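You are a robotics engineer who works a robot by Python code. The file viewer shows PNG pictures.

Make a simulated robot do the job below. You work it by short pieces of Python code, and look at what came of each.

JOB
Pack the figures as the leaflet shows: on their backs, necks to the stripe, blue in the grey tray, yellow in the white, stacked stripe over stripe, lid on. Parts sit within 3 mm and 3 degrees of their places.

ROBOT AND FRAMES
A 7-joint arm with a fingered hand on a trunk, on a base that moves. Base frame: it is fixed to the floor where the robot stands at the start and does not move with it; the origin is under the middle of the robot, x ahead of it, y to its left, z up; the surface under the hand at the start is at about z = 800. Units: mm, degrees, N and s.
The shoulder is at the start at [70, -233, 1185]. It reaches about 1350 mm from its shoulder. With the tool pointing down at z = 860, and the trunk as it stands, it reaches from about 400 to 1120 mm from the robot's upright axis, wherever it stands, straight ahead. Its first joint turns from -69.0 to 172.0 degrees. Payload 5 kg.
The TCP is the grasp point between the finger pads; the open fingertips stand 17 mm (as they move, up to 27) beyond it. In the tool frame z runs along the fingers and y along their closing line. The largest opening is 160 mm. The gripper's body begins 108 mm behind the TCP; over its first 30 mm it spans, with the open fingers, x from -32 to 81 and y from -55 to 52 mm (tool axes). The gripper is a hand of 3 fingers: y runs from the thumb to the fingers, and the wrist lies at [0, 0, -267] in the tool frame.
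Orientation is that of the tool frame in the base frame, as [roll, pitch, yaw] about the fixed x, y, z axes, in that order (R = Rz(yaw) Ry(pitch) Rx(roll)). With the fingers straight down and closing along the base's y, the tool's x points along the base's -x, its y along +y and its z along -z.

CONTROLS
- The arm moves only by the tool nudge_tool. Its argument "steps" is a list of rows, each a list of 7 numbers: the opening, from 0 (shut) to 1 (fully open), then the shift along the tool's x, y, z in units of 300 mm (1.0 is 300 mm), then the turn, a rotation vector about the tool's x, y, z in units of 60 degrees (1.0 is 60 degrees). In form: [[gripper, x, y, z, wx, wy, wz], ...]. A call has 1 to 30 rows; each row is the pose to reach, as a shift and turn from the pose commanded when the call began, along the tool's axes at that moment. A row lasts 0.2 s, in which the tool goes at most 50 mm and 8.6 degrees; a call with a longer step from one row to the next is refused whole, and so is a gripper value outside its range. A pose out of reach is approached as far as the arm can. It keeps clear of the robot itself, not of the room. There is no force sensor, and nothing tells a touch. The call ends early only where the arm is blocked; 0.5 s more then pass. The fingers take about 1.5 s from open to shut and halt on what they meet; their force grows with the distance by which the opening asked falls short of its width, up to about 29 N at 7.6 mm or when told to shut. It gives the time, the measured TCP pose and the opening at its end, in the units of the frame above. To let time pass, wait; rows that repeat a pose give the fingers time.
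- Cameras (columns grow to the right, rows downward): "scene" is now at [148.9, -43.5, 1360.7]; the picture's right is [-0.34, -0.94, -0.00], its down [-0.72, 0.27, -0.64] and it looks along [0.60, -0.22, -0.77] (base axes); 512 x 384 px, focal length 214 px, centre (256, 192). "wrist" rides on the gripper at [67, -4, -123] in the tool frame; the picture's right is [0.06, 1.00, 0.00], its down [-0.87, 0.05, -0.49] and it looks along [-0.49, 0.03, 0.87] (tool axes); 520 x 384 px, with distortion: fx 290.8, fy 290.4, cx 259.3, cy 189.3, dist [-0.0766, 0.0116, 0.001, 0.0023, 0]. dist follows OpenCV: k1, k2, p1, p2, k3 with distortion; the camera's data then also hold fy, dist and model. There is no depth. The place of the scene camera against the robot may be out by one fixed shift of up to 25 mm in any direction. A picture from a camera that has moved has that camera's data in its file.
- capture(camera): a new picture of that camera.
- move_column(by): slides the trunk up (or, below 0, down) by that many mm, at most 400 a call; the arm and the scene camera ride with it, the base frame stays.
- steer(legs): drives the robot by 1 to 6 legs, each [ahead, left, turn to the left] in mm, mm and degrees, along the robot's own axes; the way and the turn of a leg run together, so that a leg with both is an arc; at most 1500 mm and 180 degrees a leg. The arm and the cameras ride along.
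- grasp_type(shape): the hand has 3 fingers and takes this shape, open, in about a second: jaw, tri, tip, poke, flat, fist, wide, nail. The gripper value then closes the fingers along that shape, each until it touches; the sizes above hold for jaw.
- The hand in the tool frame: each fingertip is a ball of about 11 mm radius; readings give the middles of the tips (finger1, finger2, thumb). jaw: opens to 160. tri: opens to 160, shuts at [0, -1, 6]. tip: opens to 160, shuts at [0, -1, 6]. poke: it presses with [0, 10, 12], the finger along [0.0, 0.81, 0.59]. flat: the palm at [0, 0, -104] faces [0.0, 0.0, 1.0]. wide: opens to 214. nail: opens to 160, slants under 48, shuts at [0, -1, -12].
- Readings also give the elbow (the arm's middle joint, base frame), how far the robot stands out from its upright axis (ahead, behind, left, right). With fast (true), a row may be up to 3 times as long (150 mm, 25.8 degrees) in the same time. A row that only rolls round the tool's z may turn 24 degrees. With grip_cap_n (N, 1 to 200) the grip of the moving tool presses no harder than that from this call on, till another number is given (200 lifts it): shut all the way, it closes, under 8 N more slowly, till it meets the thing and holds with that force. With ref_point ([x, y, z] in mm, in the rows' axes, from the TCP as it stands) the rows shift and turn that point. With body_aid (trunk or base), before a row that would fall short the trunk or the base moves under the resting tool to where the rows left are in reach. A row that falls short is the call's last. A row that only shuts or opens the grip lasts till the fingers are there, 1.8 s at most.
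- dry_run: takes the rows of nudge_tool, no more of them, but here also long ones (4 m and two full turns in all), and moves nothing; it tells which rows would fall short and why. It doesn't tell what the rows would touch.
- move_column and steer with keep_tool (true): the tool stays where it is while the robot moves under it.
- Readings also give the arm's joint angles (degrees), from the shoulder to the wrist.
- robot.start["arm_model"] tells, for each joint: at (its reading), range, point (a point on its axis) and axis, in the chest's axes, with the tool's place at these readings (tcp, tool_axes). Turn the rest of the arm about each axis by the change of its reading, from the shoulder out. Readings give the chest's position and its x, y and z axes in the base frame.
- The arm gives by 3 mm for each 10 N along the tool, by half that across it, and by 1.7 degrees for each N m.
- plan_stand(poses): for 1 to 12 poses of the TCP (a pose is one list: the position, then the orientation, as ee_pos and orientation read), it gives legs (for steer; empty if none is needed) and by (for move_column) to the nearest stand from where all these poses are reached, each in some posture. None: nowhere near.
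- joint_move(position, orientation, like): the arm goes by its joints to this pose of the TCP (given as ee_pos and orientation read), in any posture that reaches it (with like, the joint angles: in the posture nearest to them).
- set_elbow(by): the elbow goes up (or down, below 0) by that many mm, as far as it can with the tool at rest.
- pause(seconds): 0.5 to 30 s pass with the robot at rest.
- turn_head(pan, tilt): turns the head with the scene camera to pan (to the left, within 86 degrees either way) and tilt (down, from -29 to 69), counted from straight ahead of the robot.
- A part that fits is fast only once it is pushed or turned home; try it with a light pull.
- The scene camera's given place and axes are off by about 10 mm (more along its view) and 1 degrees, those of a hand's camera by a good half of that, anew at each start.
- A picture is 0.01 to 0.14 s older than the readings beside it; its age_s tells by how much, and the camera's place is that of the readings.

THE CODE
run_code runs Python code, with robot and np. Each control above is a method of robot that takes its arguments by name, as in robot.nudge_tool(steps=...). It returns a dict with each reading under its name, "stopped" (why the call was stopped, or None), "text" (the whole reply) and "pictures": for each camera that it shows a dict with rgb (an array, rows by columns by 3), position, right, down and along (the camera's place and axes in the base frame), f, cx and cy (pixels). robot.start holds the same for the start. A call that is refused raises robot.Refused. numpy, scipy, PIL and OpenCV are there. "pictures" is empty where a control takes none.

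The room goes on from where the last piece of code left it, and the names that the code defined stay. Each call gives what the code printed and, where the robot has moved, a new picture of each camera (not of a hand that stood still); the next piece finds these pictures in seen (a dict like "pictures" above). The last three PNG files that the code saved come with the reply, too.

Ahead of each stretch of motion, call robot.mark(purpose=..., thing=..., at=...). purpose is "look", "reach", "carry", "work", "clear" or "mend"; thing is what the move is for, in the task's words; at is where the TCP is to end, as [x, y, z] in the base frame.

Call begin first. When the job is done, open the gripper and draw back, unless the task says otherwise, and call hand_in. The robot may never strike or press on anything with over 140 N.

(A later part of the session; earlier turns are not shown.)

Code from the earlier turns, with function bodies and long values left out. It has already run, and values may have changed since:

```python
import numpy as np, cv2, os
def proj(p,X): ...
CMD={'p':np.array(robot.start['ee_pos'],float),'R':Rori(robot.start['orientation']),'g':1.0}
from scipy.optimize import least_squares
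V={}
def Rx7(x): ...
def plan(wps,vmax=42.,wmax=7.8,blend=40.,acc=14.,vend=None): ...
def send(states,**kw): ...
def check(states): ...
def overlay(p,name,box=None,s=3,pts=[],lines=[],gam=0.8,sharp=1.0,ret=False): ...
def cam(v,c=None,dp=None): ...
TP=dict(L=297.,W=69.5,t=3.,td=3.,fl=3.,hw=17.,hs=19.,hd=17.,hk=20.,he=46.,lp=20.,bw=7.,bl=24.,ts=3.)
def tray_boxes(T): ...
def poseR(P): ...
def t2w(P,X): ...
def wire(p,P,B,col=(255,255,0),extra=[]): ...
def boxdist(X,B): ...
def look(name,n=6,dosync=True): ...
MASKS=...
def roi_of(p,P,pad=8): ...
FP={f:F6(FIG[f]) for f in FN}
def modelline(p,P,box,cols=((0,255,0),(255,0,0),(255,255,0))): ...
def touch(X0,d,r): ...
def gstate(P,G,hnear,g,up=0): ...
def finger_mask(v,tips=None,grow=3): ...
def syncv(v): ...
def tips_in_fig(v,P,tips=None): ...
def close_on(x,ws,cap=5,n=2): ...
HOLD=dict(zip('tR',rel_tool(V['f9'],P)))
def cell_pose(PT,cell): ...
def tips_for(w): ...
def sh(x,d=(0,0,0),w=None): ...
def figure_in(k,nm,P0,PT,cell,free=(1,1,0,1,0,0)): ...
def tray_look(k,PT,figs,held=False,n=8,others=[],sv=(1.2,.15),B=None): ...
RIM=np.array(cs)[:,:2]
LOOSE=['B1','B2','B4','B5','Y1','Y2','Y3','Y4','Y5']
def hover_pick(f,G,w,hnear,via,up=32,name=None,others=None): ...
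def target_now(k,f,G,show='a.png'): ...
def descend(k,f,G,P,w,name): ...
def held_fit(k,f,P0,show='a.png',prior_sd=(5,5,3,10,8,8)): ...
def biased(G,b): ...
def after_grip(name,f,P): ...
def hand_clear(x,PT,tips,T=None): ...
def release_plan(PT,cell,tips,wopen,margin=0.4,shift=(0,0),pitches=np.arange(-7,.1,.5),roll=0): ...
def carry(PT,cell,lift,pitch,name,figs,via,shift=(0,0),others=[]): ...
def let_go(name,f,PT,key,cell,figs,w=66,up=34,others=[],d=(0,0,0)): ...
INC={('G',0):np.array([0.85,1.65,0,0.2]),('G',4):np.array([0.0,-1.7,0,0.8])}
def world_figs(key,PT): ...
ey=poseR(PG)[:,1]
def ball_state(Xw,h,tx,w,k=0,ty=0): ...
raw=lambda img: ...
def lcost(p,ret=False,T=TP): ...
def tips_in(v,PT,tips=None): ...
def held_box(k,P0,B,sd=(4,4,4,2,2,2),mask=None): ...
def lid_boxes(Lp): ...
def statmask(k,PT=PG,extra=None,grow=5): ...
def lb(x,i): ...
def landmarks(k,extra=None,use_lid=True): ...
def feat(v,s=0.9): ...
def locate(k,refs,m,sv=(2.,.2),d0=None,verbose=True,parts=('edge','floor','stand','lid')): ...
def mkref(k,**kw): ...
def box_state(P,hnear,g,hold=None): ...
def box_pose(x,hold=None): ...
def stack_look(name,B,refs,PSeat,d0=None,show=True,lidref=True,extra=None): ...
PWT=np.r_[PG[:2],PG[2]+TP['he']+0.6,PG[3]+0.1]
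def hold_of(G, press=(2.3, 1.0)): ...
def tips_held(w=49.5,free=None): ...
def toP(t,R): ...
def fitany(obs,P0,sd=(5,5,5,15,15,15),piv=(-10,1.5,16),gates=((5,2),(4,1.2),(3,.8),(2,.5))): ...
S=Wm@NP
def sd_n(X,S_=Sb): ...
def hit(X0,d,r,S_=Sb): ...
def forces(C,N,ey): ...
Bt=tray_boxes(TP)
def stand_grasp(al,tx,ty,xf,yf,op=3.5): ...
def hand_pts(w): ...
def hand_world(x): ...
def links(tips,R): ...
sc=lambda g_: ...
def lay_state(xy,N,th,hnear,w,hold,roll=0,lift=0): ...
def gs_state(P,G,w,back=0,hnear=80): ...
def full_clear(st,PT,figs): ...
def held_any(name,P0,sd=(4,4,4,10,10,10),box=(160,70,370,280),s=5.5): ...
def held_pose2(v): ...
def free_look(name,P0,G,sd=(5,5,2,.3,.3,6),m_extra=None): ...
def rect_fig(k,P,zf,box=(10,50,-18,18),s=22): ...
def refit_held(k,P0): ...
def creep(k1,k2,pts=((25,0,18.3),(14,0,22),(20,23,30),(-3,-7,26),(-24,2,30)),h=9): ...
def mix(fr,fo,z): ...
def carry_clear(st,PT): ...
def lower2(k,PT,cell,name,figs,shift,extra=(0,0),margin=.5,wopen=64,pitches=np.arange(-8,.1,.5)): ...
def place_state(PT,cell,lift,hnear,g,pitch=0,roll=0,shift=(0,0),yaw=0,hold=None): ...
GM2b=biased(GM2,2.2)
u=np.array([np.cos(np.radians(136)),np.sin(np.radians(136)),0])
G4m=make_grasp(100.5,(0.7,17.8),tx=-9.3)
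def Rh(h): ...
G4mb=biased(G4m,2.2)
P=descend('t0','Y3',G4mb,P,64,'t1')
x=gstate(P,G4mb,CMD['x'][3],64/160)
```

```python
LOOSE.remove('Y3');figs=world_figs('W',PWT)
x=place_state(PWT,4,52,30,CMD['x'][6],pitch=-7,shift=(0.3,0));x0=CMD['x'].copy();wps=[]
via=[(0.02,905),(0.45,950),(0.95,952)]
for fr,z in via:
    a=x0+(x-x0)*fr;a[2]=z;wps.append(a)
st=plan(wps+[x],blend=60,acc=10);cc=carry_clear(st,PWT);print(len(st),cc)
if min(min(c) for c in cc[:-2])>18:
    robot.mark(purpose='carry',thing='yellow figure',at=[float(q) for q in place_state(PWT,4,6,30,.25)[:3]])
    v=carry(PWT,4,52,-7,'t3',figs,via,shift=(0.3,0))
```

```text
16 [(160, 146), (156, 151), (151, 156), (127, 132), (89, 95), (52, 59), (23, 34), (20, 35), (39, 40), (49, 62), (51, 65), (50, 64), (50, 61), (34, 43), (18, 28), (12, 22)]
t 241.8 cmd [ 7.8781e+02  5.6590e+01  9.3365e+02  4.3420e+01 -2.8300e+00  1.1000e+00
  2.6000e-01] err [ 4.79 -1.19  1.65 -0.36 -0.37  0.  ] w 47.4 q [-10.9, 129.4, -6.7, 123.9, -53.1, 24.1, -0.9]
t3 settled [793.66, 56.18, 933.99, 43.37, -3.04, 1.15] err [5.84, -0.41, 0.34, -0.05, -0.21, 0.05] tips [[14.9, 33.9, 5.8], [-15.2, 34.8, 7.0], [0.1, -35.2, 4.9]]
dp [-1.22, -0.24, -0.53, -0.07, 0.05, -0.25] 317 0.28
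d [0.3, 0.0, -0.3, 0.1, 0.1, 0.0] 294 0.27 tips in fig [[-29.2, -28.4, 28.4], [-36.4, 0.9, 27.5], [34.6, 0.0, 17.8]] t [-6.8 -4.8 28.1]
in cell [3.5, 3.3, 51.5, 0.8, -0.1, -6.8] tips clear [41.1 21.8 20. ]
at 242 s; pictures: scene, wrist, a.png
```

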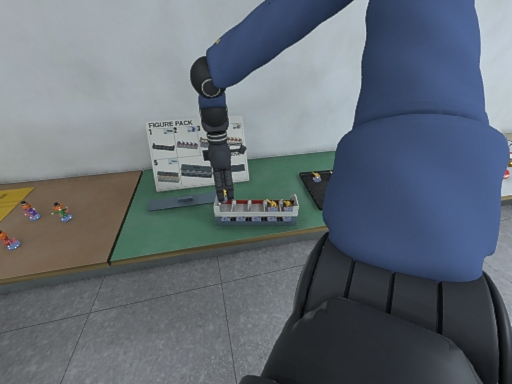

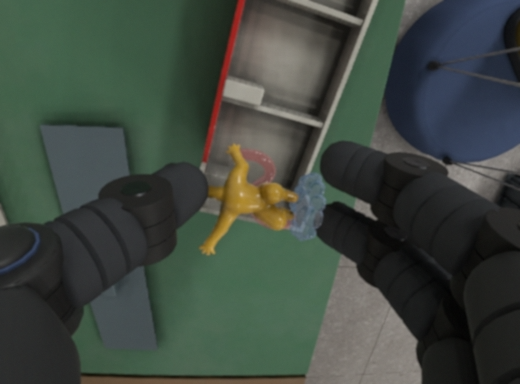

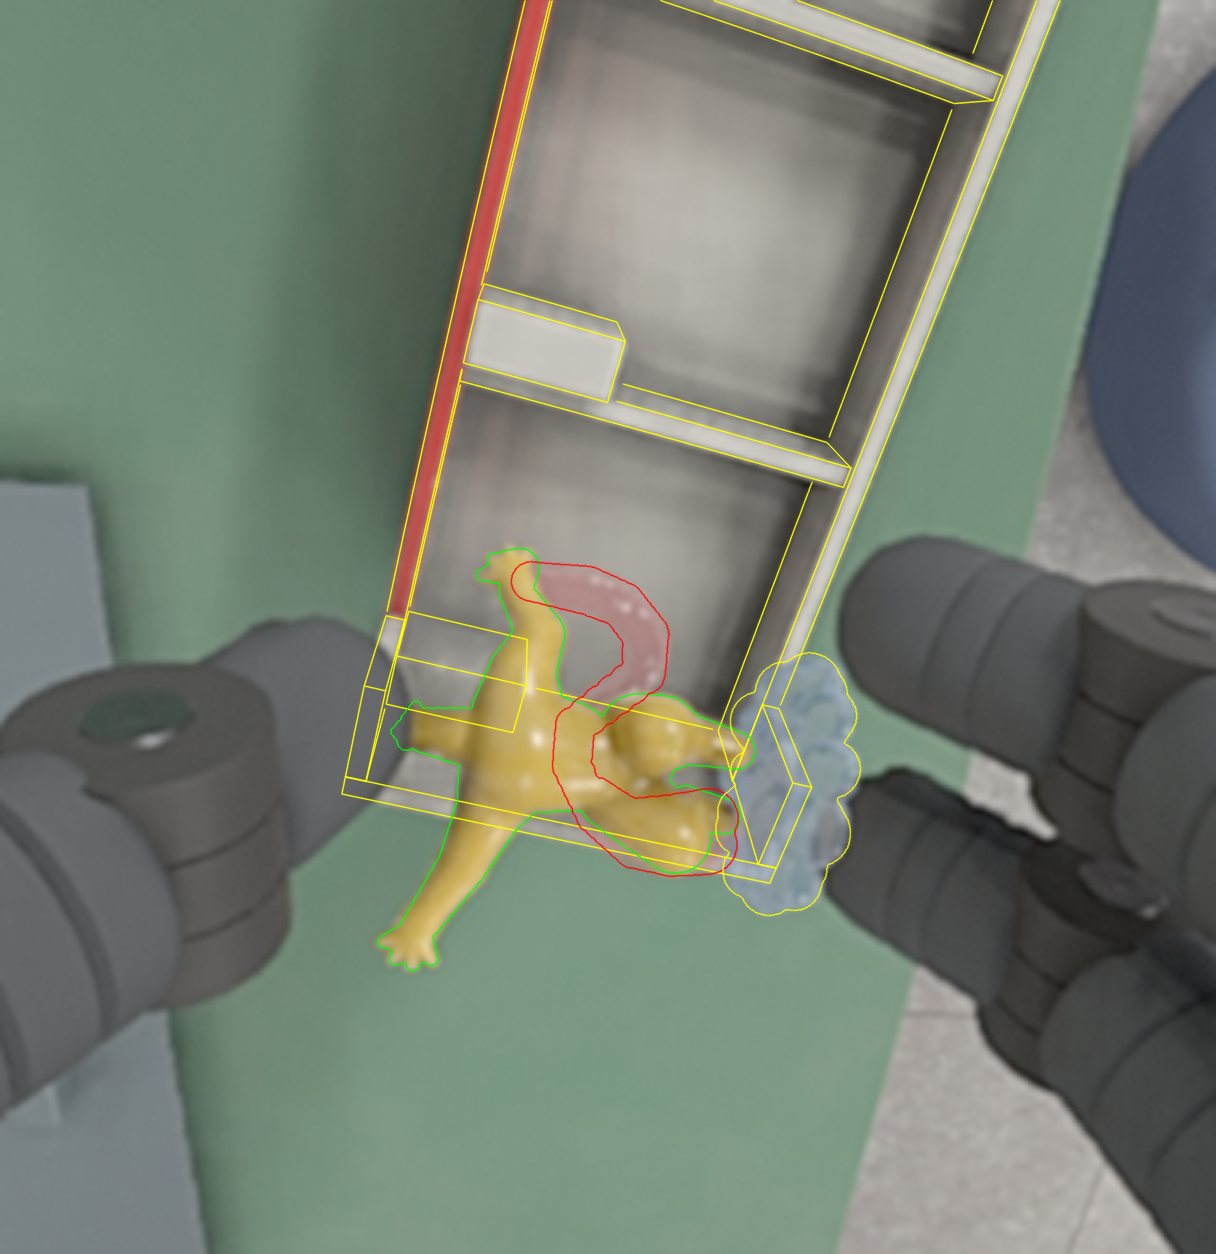

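```python
syncv(V['t3'])
for shift in ((0.3,0),(1.0,0)):
  for lo in (-8,-10,-12):
    l,pi=release_plan(PWT,4,V['t3']['tips'],62,shift=shift,margin=.5,pitches=np.arange(lo,.1,.5))
    x=place_state(PWT,4,l,30,CMD['x'][6],pitch=pi,shift=shift)
    R=Rx7(x);Xf=x[:3]+(HOLD['t']+S[:,:3]@HOLD['R'].T)@R.T;Xl=(Xf-PWT[:3])@poseR(PWT)
    dd=[(b[0],round(float((boxdist(Xl,[b])-S[:,3]).min()),1)) for b in Bt];print(shift,[d for d in dd if d[1]<6],hand_clear(x,PWT,V['t3']['tips']))
```

```text
release lift 8.0 pitch -8.0 drops [4.8 8.1]
(0.3, 0) [('floor', 5.1), ('wall', 2.5), ('end1', 5.2), ('end1', 2.5), ('div', 5.1)] (array([3.2, 1.9, 0.5]), [[-30.4, 83.2, 33.6], [-37.9, 112.4, 31.7], [33.8, 112.8, 31.9]])
release lift 7.4 pitch -9.5 drops [3.6 7.6]
(0.3, 0) [('floor', 3.9), ('wall', 2.0), ('end1', 5.2), ('end1', 2.0), ('div', 5.1)] (array([1.7, 0.6, 0.8]), [[-31.0, 83.2, 32.2], [-38.5, 112.4, 30.1], [33.2, 112.8, 32.2]])
release lift 7.4 pitch -9.5 drops [3.6 7.6]
(0.3, 0) [('floor', 3.9), ('wall', 2.0), ('end1', 5.2), ('end1', 2.0), ('div', 5.1)] (array([1.7, 0.6, 0.8]), [[-31.0, 83.2, 32.2], [-38.5, 112.4, 30.1], [33.2, 112.8, 32.2]])
release lift 8.0 pitch -8.0 drops [4.8 8.1]
(1.0, 0) [('floor', 5.1), ('wall', 3.2), ('end1', 5.2), ('end1', 3.1), ('div', 5.1)] (array([3.2, 1.7, 0.5]), [[-29.7, 83.2, 33.6], [-37.2, 112.4, 31.7], [34.5, 112.8, 31.9]])
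release lift 7.4 pitch -9.0 drops [3.8 7.6]
(1.0, 0) [('floor', 4.1), ('wall', 2.8), ('end1', 5.2), ('end1', 2.8), ('div', 5.1)] (array([2.1, 0.6, 0.5]), [[-30.1, 83.2, 32.5], [-37.6, 112.4, 30.5], [34.1, 112.8, 31.9]])
release lift 7.4 pitch -9.0 drops [3.8 7.6]
(1.0, 0) [('floor', 4.1), ('wall', 2.8), ('end1', 5.2), ('end1', 2.8), ('div', 5.1)] (array([2.1, 0.6, 0.5]), [[-30.1, 83.2, 32.5], [-37.6, 112.4, 30.5], [34.1, 112.8, 31.9]])
at 242 s; pictures: none, as the robot has not moved
```

```python
v=lower2('t3',PWT,4,'t4',figs,shift=(0.8,0),extra=(0.7,-1.6),margin=.6,wopen=62,pitches=np.arange(-9,.1,.5))
```

```text
release lift 7.6 pitch -9.0 drops [4.  7.8]
(array([2.2, 0.8, 0.7]), [[-30.3, 83.2, 32.7], [-37.8, 112.4, 30.7], [33.9, 112.8, 32.1]])
t 243.7 cmd [ 7.8737e+02  5.7310e+01  8.8947e+02  4.3270e+01 -8.6000e-01  1.5500e+00
  2.6000e-01] err [-0.47  0.49  0.73 -0.08  0.16 -0.25] w 47.4 q [-13.9, 127.2, -6.9, 126.0, -51.8, 16.8, 0.7]
t4 settled [787.46, 58.17, 890.56, 43.29, -0.78, 1.41] err [0.09, 0.86, 1.1, 0.02, 0.08, -0.14] tips [[14.9, 33.9, 5.8], [-15.2, 34.8, 7.0], [0.1, -35.2, 4.9]]
dp [-0.56, -0.69, -1.09, 0.02, 0.09, -0.16] 387 0.44
d [-0.0, -0.0, -0.1, -0.2, -0.3, 0.0] 287 0.23 tips in fig [[-29.1, -28.6, 28.3], [-36.4, 0.6, 27.6], [34.6, 0.0, 17.9]] t [-6.8 -4.8 28.2]
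in cell [0.5, -0.6, 7.5, 0.7, -0.2, -9.0] tips clear [2.2 1.  0.7]
at 244 s; pictures: scene, wrist, a.png
```

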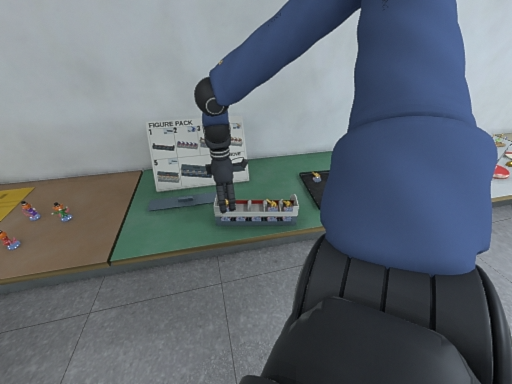

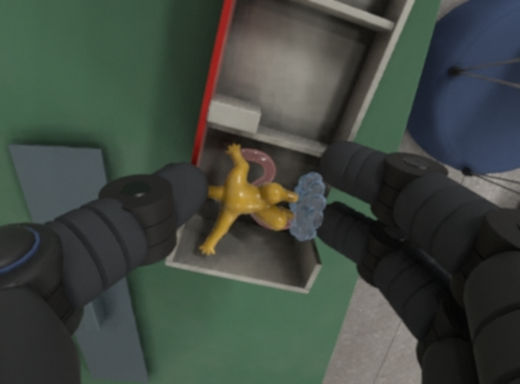

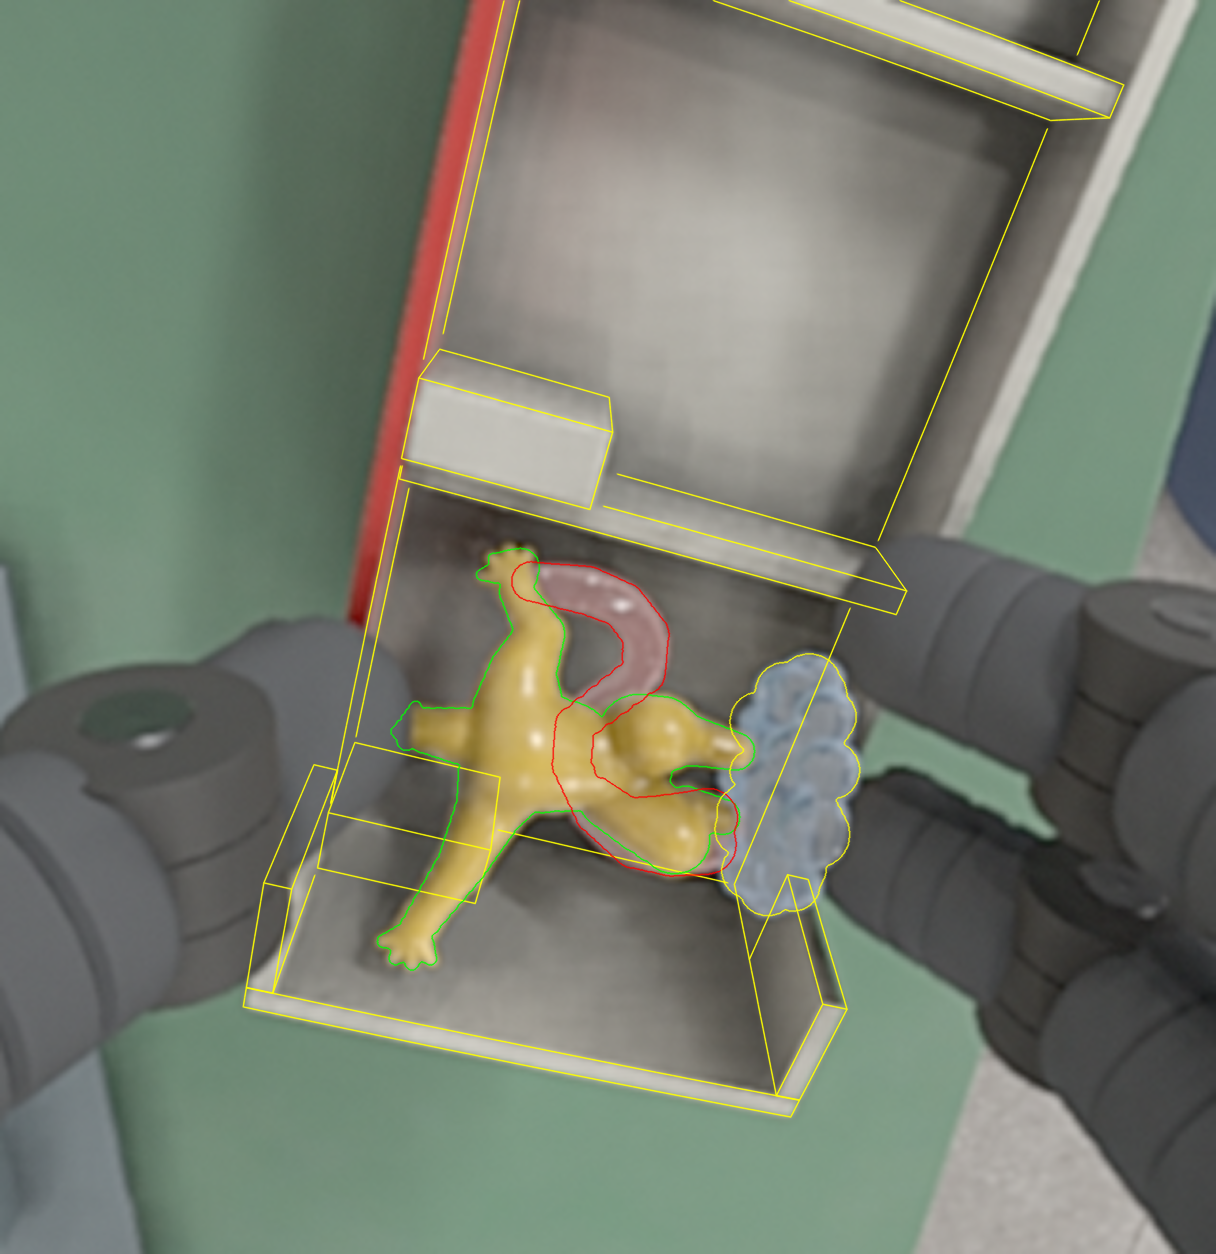

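```python
syncv(V['t4']);P=let_go('t5','Y3',PWT,'W',4,figs,w=62,up=36,d=-ey*5)
```

```text
t 246.2 cmd [ 7.8259e+02  5.4930e+01  9.2548e+02  4.3130e+01 -8.6000e-01  1.4700e+00
  3.9000e-01] err [ 0.71 -1.13  1.22  0.06  0.16 -0.17] w 61.6 q [-9.6, 128.6, -7.7, 126.2, -53.4, 20.2, -0.1]
t5 settled [782.81, 53.75, 926.82, 43.26, -0.78, 1.28] err [0.22, -1.19, 1.34, 0.13, 0.08, -0.19] tips [[15.6, 41.3, 6.9], [-14.7, 41.1, 7.5], [0.0, -43.3, 4.7]]
dp [0.19, 0.4, -0.94, -0.07, 0.09, -0.17] 415 0.18
Y3 cell 4 [2.2, -1.5, 0.0, 2.0, 0.0, 0.0] 274 0.22 free [1.8, -1.0, -0.8, 2.4, 0.7, 0.9] 0.21
at 246 s; pictures: scene, wrist, a.png
```

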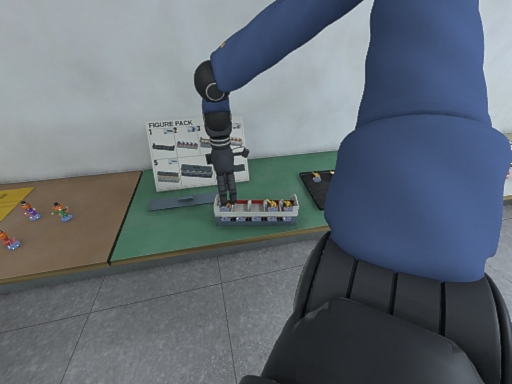

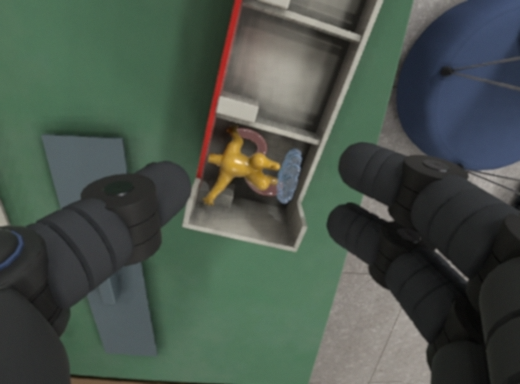

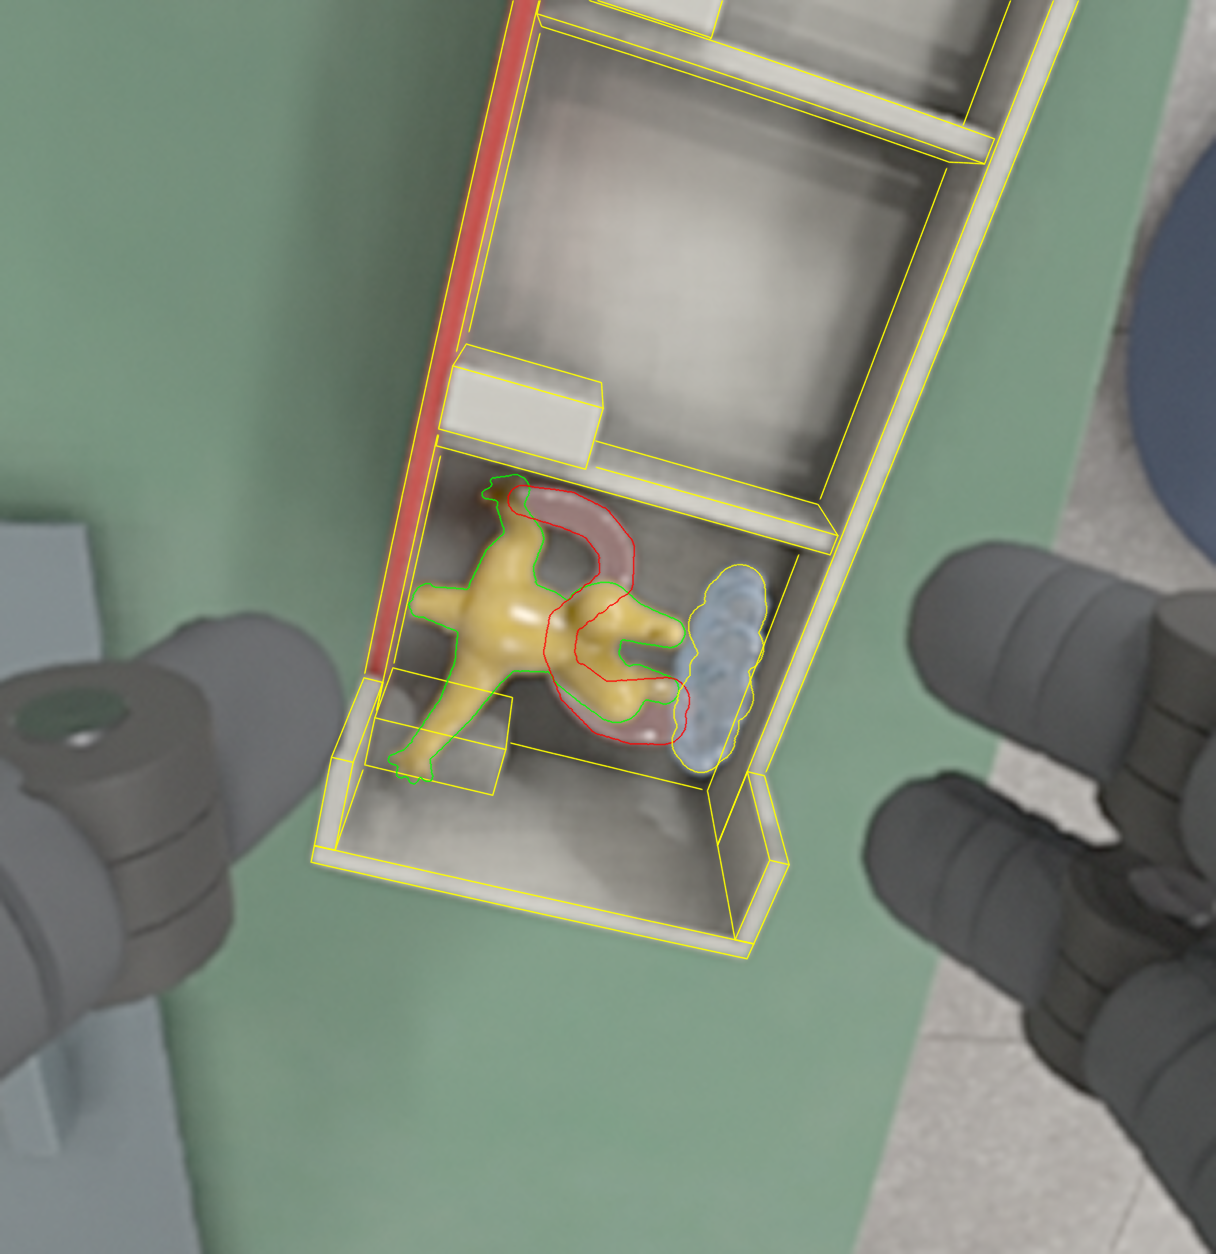

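```python
INC[('W',4)]=np.array([2.1,-1.3,0,2.1]);figs=world_figs('W',PWT);P=figs[-1]
syncv(V['t5']);h=CMD['x'][3];w=62
Xc,n=touch(np.array([6.6,-16.5,31.])-u*8,u,11.3)
pre=ball_state(t2w(P,Xc-u*1.0),h,CMD['x'][4],w,k=2,ty=CMD['x'][5])
a=sh(pre,(0,0,9));b=sh(pre,(0,0,22));b[:2]+=(CMD['x'][:2]-pre[:2])*.25
st=plan([b,a,pre],acc=5,blend=10,vend=3.2)
print(full_clear(st,PWT,figs))
robot.mark(purpose='mend',thing='yellow figure',at=[float(q) for q in pre[:3]])
r=send(st)
v=tray_look('t6',PWT,figs);P1,P6=figure_in('t6','Y3',P,PWT,4);p=cam(v)
print('tips in fig',np.round(tips_in_fig(v,P1),1).tolist(),'wanted',np.round(Xc-u*1.0,1))
overlay(v,'a.png',(100,0,420,330),3.8,lines=wire(p,PWT,tray_boxes(TP))+modelline(p,P1,roi_of(p,P1)),gam=0.6)
```

```text
[(18.1, 29.8), (17.3, 27.5), (19.6, 19.3), (17.7, 12.2), (10.1, 5.4), (5.4, 2.0), (3.6, 0.9)]
t 247.8 cmd [ 7.5513e+02  7.2070e+01  8.8971e+02  4.3080e+01 -7.9000e-01  1.3900e+00
  3.9000e-01] err [ 0.57  0.33  2.19  0.11  0.09 -0.09] w 61.6 q [-10.4, 126.8, -9.2, 130.4, -52.2, 15.1, 2.4]
t6 settled [757.54, 72.64, 890.63, 43.23, -0.87, 1.37] err [2.42, 0.57, 0.91, 0.15, -0.08, -0.03] tips [[15.6, 41.3, 6.9], [-14.7, 41.1, 7.5], [0.0, -43.3, 4.7]]
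dp [-2.1, -0.55, -0.33, -0.13, 0.11, -0.12] 470 0.21
Y3 cell 4 [2.4, -1.5, 0.0, 2.1, 0.0, 0.0] 192 0.25 free [2.3, -1.7, 0.1, 2.5, -0.2, 0.6] 0.22
tips in fig [[-72.4, -47.2, 31.2], [-77.7, -17.4, 29.8], [8.0, -16.7, 31.7]] wanted [  7.5 -17.3  31. ]
at 248 s; pictures: scene, wrist, a.png
```

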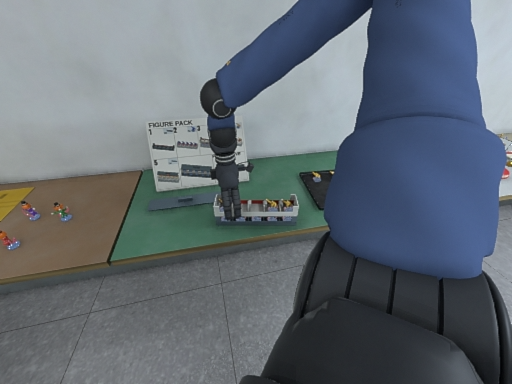

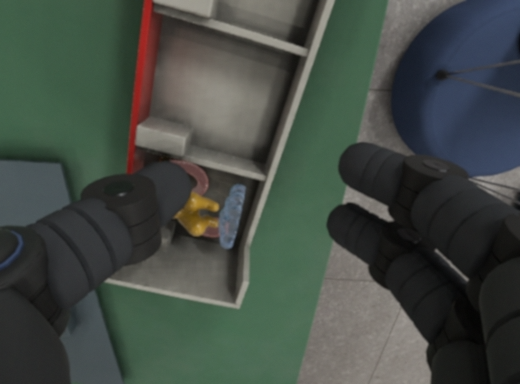

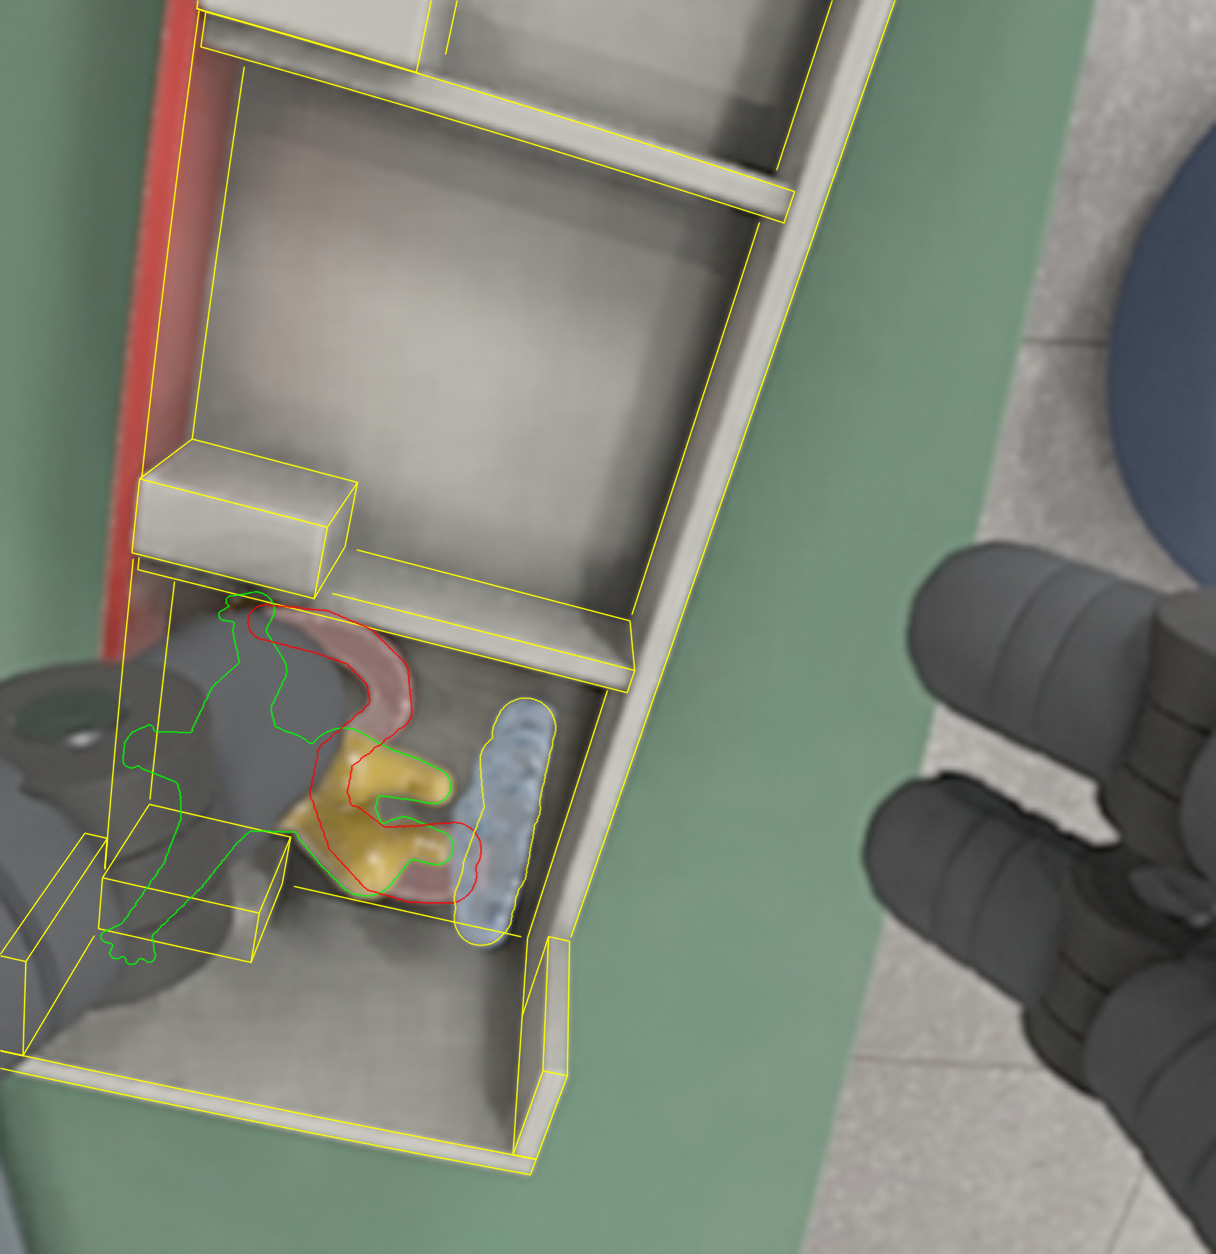

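```python
syncv(V['t6']);x0=CMD['x'].copy();Rf=poseR(P1);u3=Rf@np.array([np.cos(np.radians(138)),np.sin(np.radians(138)),0])
c=Rf@np.array([-1.7,1.1,-.9]);e=c+u3*2.5
st=[sh(x0,c*.5+[0,0,-.3]),sh(x0,c),sh(x0,c+u3*1.0),sh(x0,c+u3*1.9),sh(x0,e),sh(x0,e),sh(x0,e-u3*.7+[0,0,1.2]),sh(x0,e-u3*2+[0,0,6]),sh(x0,e-u3*4+[0,0,15]),sh(x0,e-u3*11+[0,0,28]),sh(x0,e-u3*19+[0,0,37]),sh(x0,e-u3*23+[0,0,41])]
print(full_clear(st,PWT,figs[:1]))
robot.mark(purpose='mend',thing='yellow figure',at=[float(q) for q in st[4][:3]])
r=send(st)
P0=cell_pose(PWT,4)
v=tray_look('t7',PWT,figs[:-1]+[P0]);P1,P6=figure_in('t7','Y3',P0,PWT,4);p=cam(v)
overlay(v,'a.png',(100,0,420,330),3.8,lines=wire(p,PWT,tray_boxes(TP))+modelline(p,P1,roi_of(p,P1)),gam=0.6)
```

```text
[(4.0, 99.0), (4.2, 99.0), (4.6, 99.0), (5.0, 99.0), (5.3, 99.0), (5.3, 99.0), (5.9, 99.0), (9.2, 99.0), (16.8, 99.0), (28.4, 99.0), (37.1, 99.0), (41.1, 99.0)]
t 250.5 cmd [ 7.5217e+02  5.3880e+01  9.3040e+02  4.3120e+01 -8.5000e-01  1.5400e+00
  3.9000e-01] err [ 0.43 -0.78  1.2   0.08  0.15 -0.24] w 61.6 q [-4.5, 128.7, -12.1, 129.3, -53.5, 19.7, -0.5]
t7 settled [752.48, 53.24, 929.92, 43.38, -0.76, 1.19] err [0.31, -0.64, -0.48, 0.27, 0.1, -0.35] tips [[15.6, 41.3, 6.9], [-14.7, 41.1, 7.5], [0.0, -43.3, 4.7]]
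dp [-1.34, 0.14, -0.01, -0.12, 0.16, -0.23] 479 0.2
Y3 cell 4 [0.4, -0.1, 0.0, 0.0, 0.0, 0.0] 212 0.2 free [0.3, 0.4, -0.8, 0.1, 0.0, 0.4] 0.18
at 251 s; pictures: scene, wrist, a.png
```

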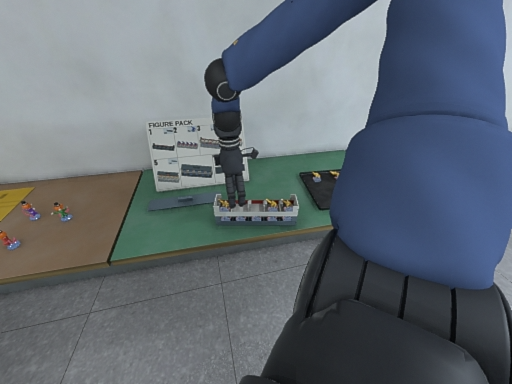

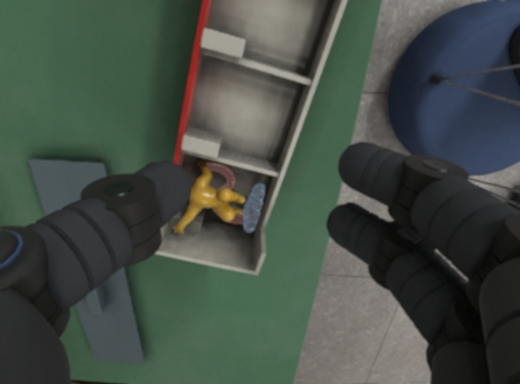

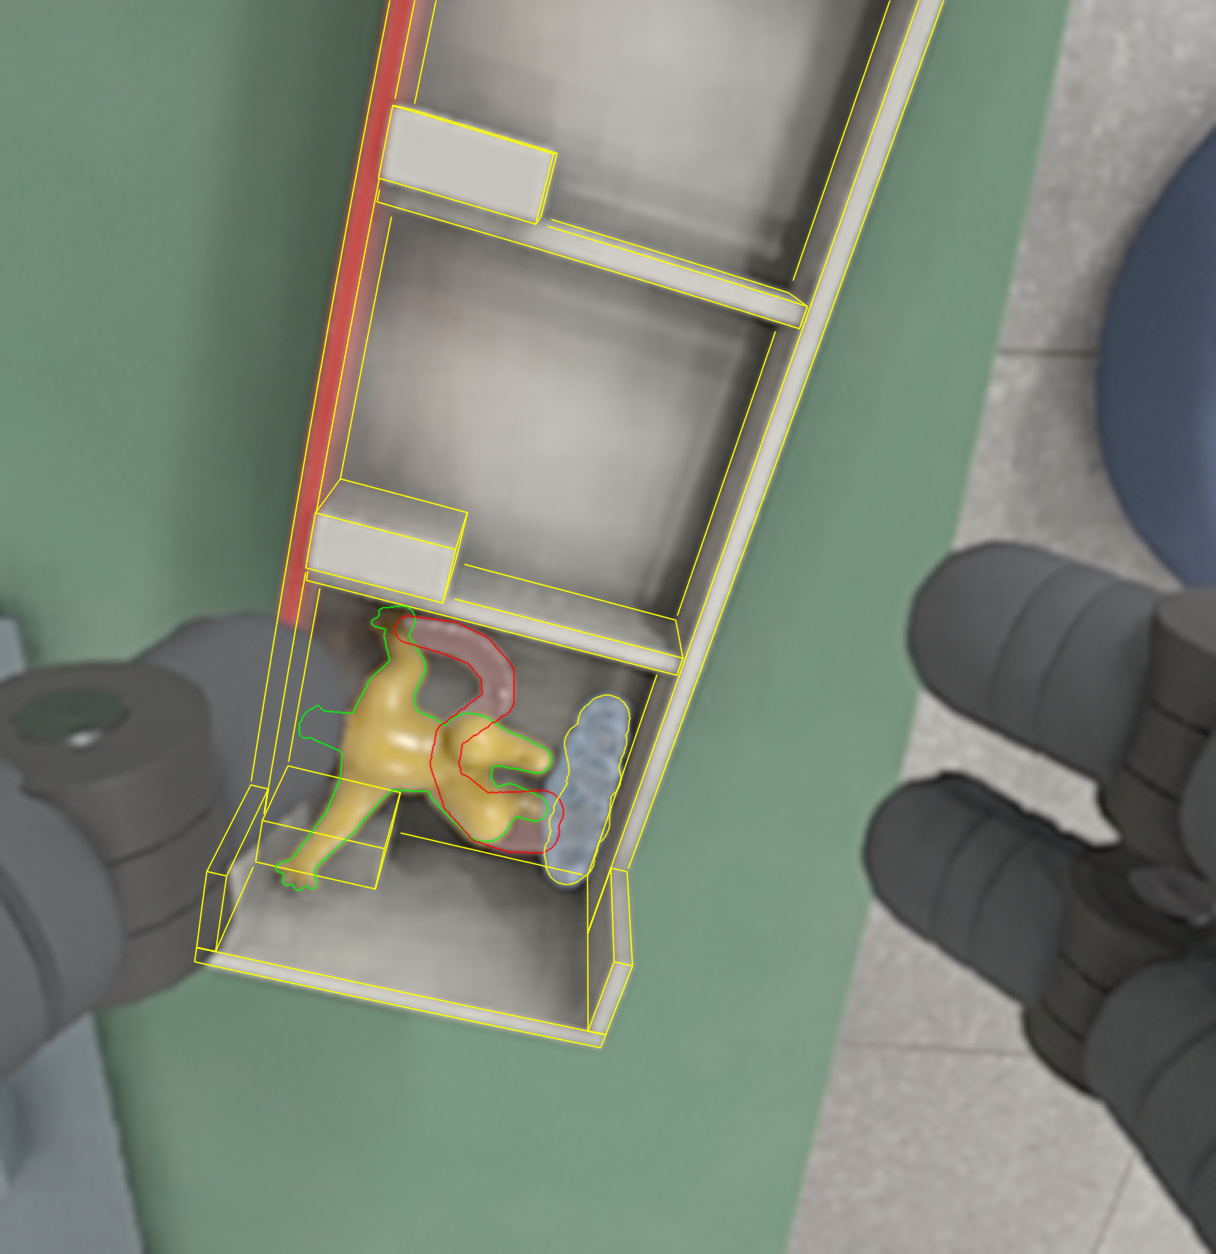

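```python
INC[('W',4)]=np.array([0.4,0.0,0,0.0]);syncv(V['t7'])
v=hover_pick('Y1',GM2b,64,20,[(0.25,936),(0.6,922),(0.92,897)],up=36,name='u0')
P=target_now('u0','Y1',GM2b,show=None);p=cam(v)
def rimlines(p,offs=(-4,0,4),z=818.5):
    a,b=RIM[1],RIM[2];t=(b-a)/np.linalg.norm(b-a);nn=np.array([-t[1],t[0]]);out=[]
    for o in offs:
        X=np.c_[a+np.linspace(0,300,40)[:,None]*t+nn*o,np.full(40,z)];out.append(np.array([proj(p,q) for q in X]))
    return out
```

```text
t 254.1 cmd [ 5.8394e+02 -3.8230e+02  8.6525e+02  2.0750e+01 -6.3000e+00 -0.0000e+00
  4.0000e-01] err [ 1.16  0.    0.55  0.25 -0.3  -0.1 ] w 63.5 q [6.5, 120.3, -54.5, 84.7, -49.3, 39.2, -31.6]
u0 settled [584.8, -380.02, 865.05, 21.2, -6.52, 0.04] err [0.86, 2.28, -0.21, 0.45, -0.22, 0.04] tips [[14.7, 41.9, 6.3], [-14.7, 41.8, 6.3], [0.0, -44.4, 4.9]]
figs ['Y1'] dp [-1.99, -1.55, -0.45, -0.03, 0.03, 0.01]
Y1 moved [0.0, 0.0, -0.0] 319 0.19 free [0.1, 0.4, -0.2, 0.4, 0.6, 0.9] tcp off [-1.1, -0.8, 35.3] turn [-0.1, 0.2, 0.5]
at 254 s; pictures: scene, wrist
```

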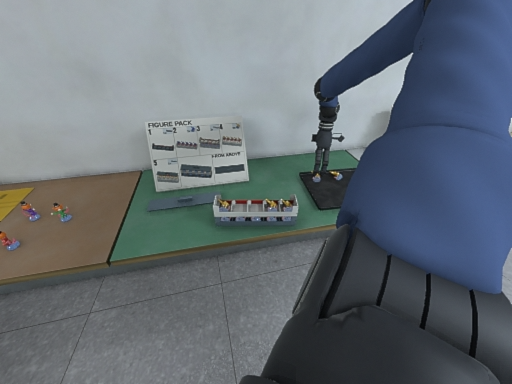

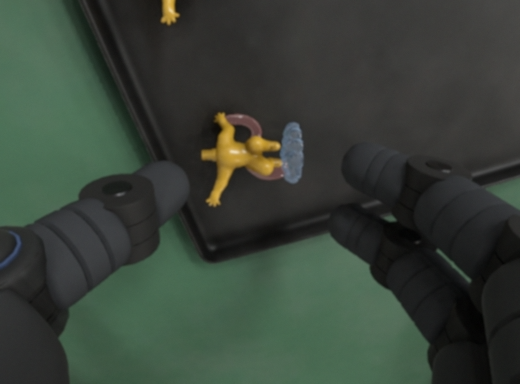

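```python
ln=[(l_,c_) for l_,c_ in zip(rimlines(p),[(255,0,0),(255,255,0),(0,255,255)])]+[(l_,(255,0,255)) for l_ in rimlines(p,(-8,),802)]
overlay(v,'a.png',(60,0,330,280),4.3,lines=ln+modelline(p,P,roi_of(p,P)),gam=0.45)
overlay(v,'b.png',(60,0,330,280),4.3,gam=0.45)
```

```text
at 254 s; pictures: a.png, b.png
```

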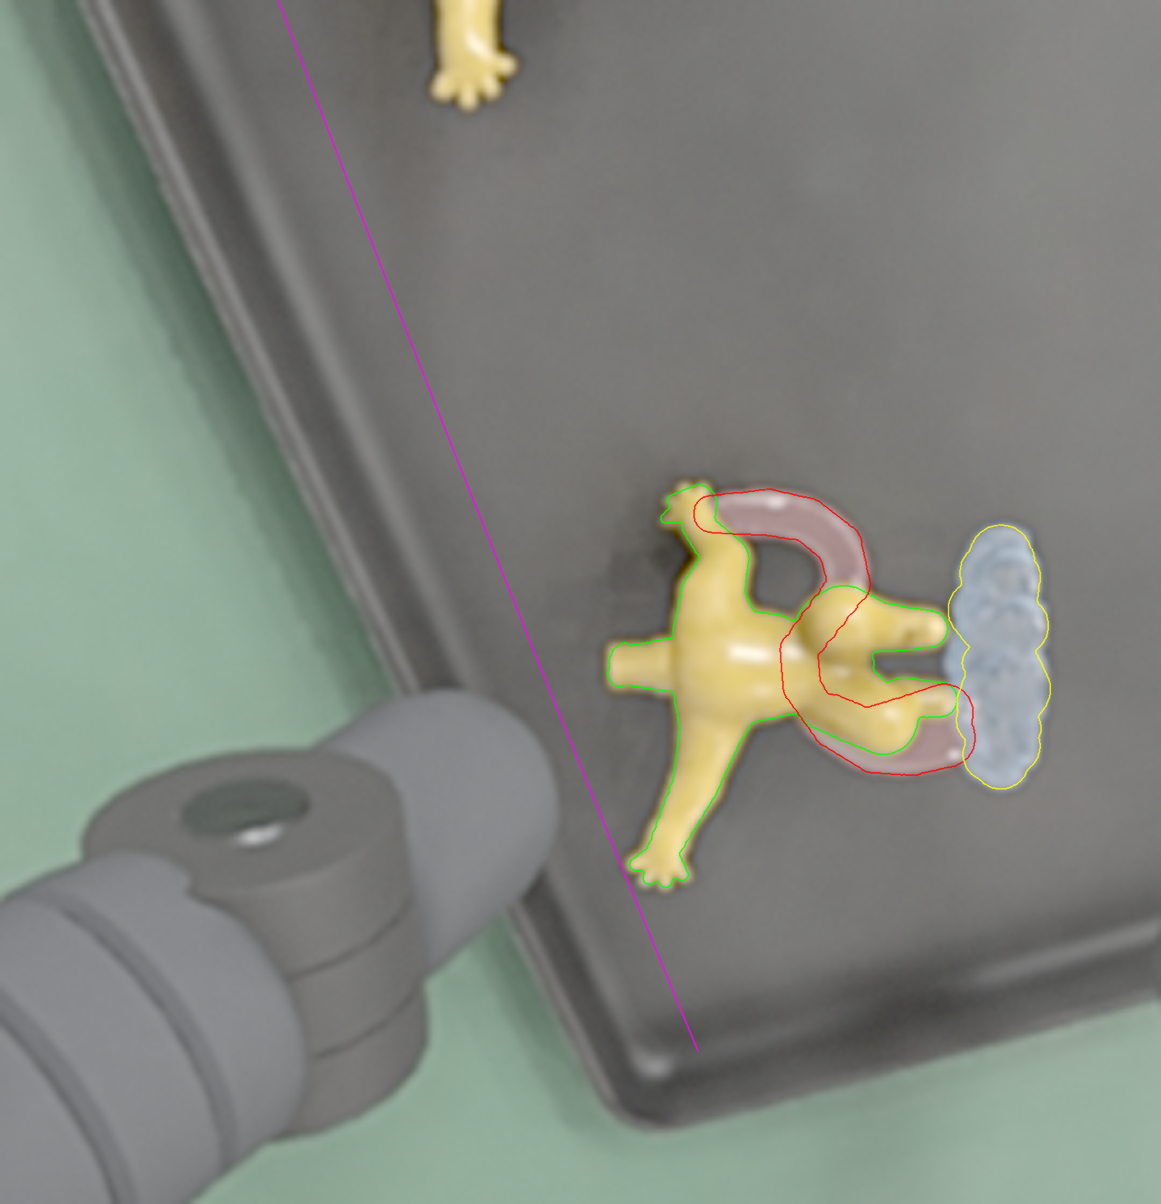

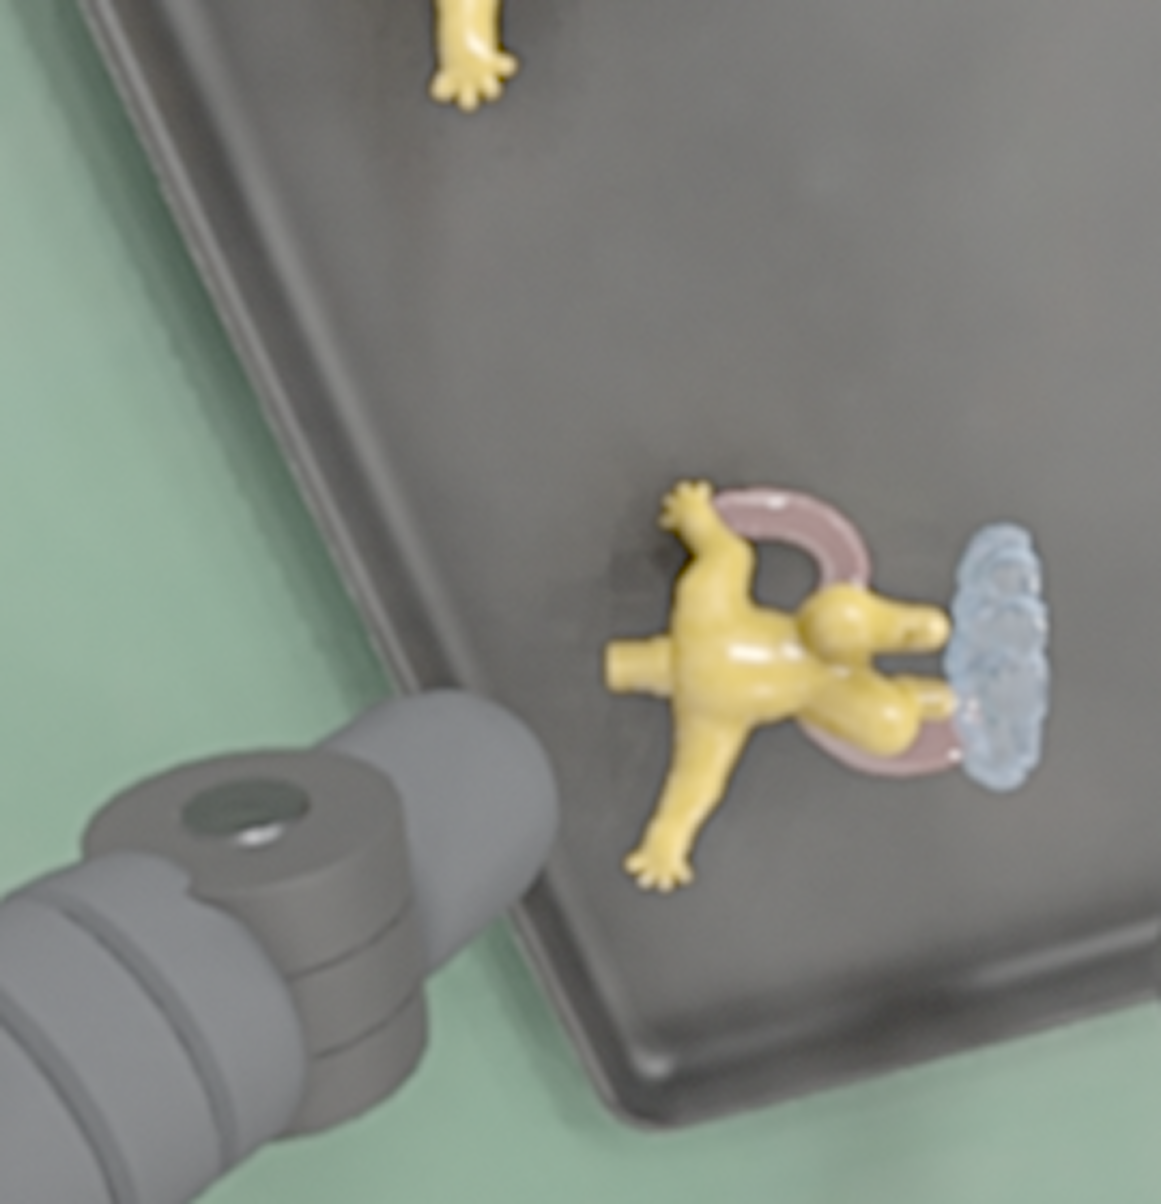

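```python
def backp(p,uv,z):
    s=least_squares(lambda a:proj(p,np.r_[a,z])-np.array(uv),p['position'][:2]+p['along'][:2]*(p['position'][2]-z)).x;return np.r_[s,z]
T=lambda q:np.array(q)/4.3+[60,0]
outer=[(82,0),(165,195),(290,455),(402,690),(510,925),(580,1050)]
crest=[(100,0),(178,195),(300,455),(415,690),(520,925)]
foot=[(200,0),(270,195),(380,455),(485,690),(590,925)]
for nm,pts_,zs in (('outer',outer,(816,818.5)),('crest',crest,(818.5,)),('foot',foot,(802,))):
    for z in zs:
        X=np.array([backp(p,T(q),z) for q in pts_]);Xf=(X-P[:3])@poseR(P);print(nm,z,np.round(Xf[:,:2],1).tolist(),np.round(np.polyfit(Xf[:,1],Xf[:,0],1),3))
print(np.round((np.c_[RIM,np.full(4,818.5)]-P[:3])@poseR(P),1));print(np.round((p['position']-P[:3])@poseR(P),1))
```

```text
outer 816 [[74.0, -72.5], [69.3, -53.9], [60.7, -25.7], [52.1, 4.6], [42.5, 41.5], [34.7, 65.1]] [-0.284 53.612]
outer 818.5 [[73.0, -72.3], [68.3, -54.1], [59.9, -26.3], [51.4, 3.5], [42.0, 39.8], [34.3, 63.0]] [-0.284 52.645]
crest 818.5 [[71.2, -72.3], [67.0, -54.0], [58.8, -26.2], [49.8, 3.6], [40.6, 39.9]] [-0.278 51.426]
foot 802 [[66.8, -73.4], [62.4, -53.1], [53.9, -22.1], [44.3, 11.1], [32.9, 51.6]] [-0.274 47.36 ]
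[[-221.1   10.    16.5]
 [  25.2   79.9   16.5]
 [ 112.4 -242.2   16.5]
 [-122.7 -333.2   16.5]]
[ 12.3 -60.6 165.2]
at 254 s; pictures: none, as the robot has not moved
```

```python
syncv(V['u0']);xg=gstate(P,GM2b,CMD['x'][3],64/160)
print('open thumb in fig',np.round((xg[:3]+Rx7(xg)@tips_for(64)[2]-P[:3])@poseR(P),1))
bs=lambda X:ball_state(t2w(P,np.array(X,float)),xg[3],xg[4],64,k=2,ty=xg[5])
A,B_,C,D,E=[bs(X) for X in ((38.4,.9,36),(37.3,.9,23.6),(28.8,.9,23.6),(33.4,.6,22.6),(34.2,.4,18.0))]
st=plan([A,B_],acc=5,blend=8,vend=3.5)+[B_+(C-B_)*f for f in (.2,.45,.7,.9,1)]+[C+(D-C)*.4,D,D+(E-D)*.6,E]
print(len(st),check(st))
robot.mark(purpose='work',thing='yellow figure',at=[float(q) for q in E[:3]])
r=send(st)
Pold=P.copy();FP['Y1']=P.copy();FP['Y1'][:3]+=poseR(P)@[-6.3,0,0]
v=look('u1',8,dosync=False);MASKS['u1']=finger_mask(v);v['dp']=np.r_[CMD['x'][:3]-v['tp'],0,0,0]
P=held_fit('u1','Y1',FP['Y1'])
```

```text
open thumb in fig [40.5  0.1 17.6]
14 (True, 'every row is in reach')
t 257.2 cmd [ 5.8168e+02 -3.7642e+02  8.2963e+02  2.0710e+01 -6.3000e+00 -0.0000e+00
  4.0000e-01] err [ 2.82 -0.48  0.77 -0.01 -0.1  -0.  ] w 63.5 q [7.4, 118.2, -55.7, 85.4, -47.9, 36.4, -30.1]
u1 settled [583.97, -376.53, 829.34, 20.72, -6.34, -0.0] err [2.28, -0.1, -0.29, 0.02, -0.04, -0.0] tips [[14.7, 41.9, 6.3], [-14.7, 41.8, 6.3], [0.0, -44.4, 4.9]]
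d [1.1, 0.5, -0.2, -0.7, 0.6, 0.8] 383 0.24 tips in fig [[-46.4, -10.6, 25.7], [-45.1, 18.8, 25.4], [40.1, 0.5, 18.7]] t [ 2.  -6.3 27.3]
at 257 s; pictures: scene, wrist, a.png
```

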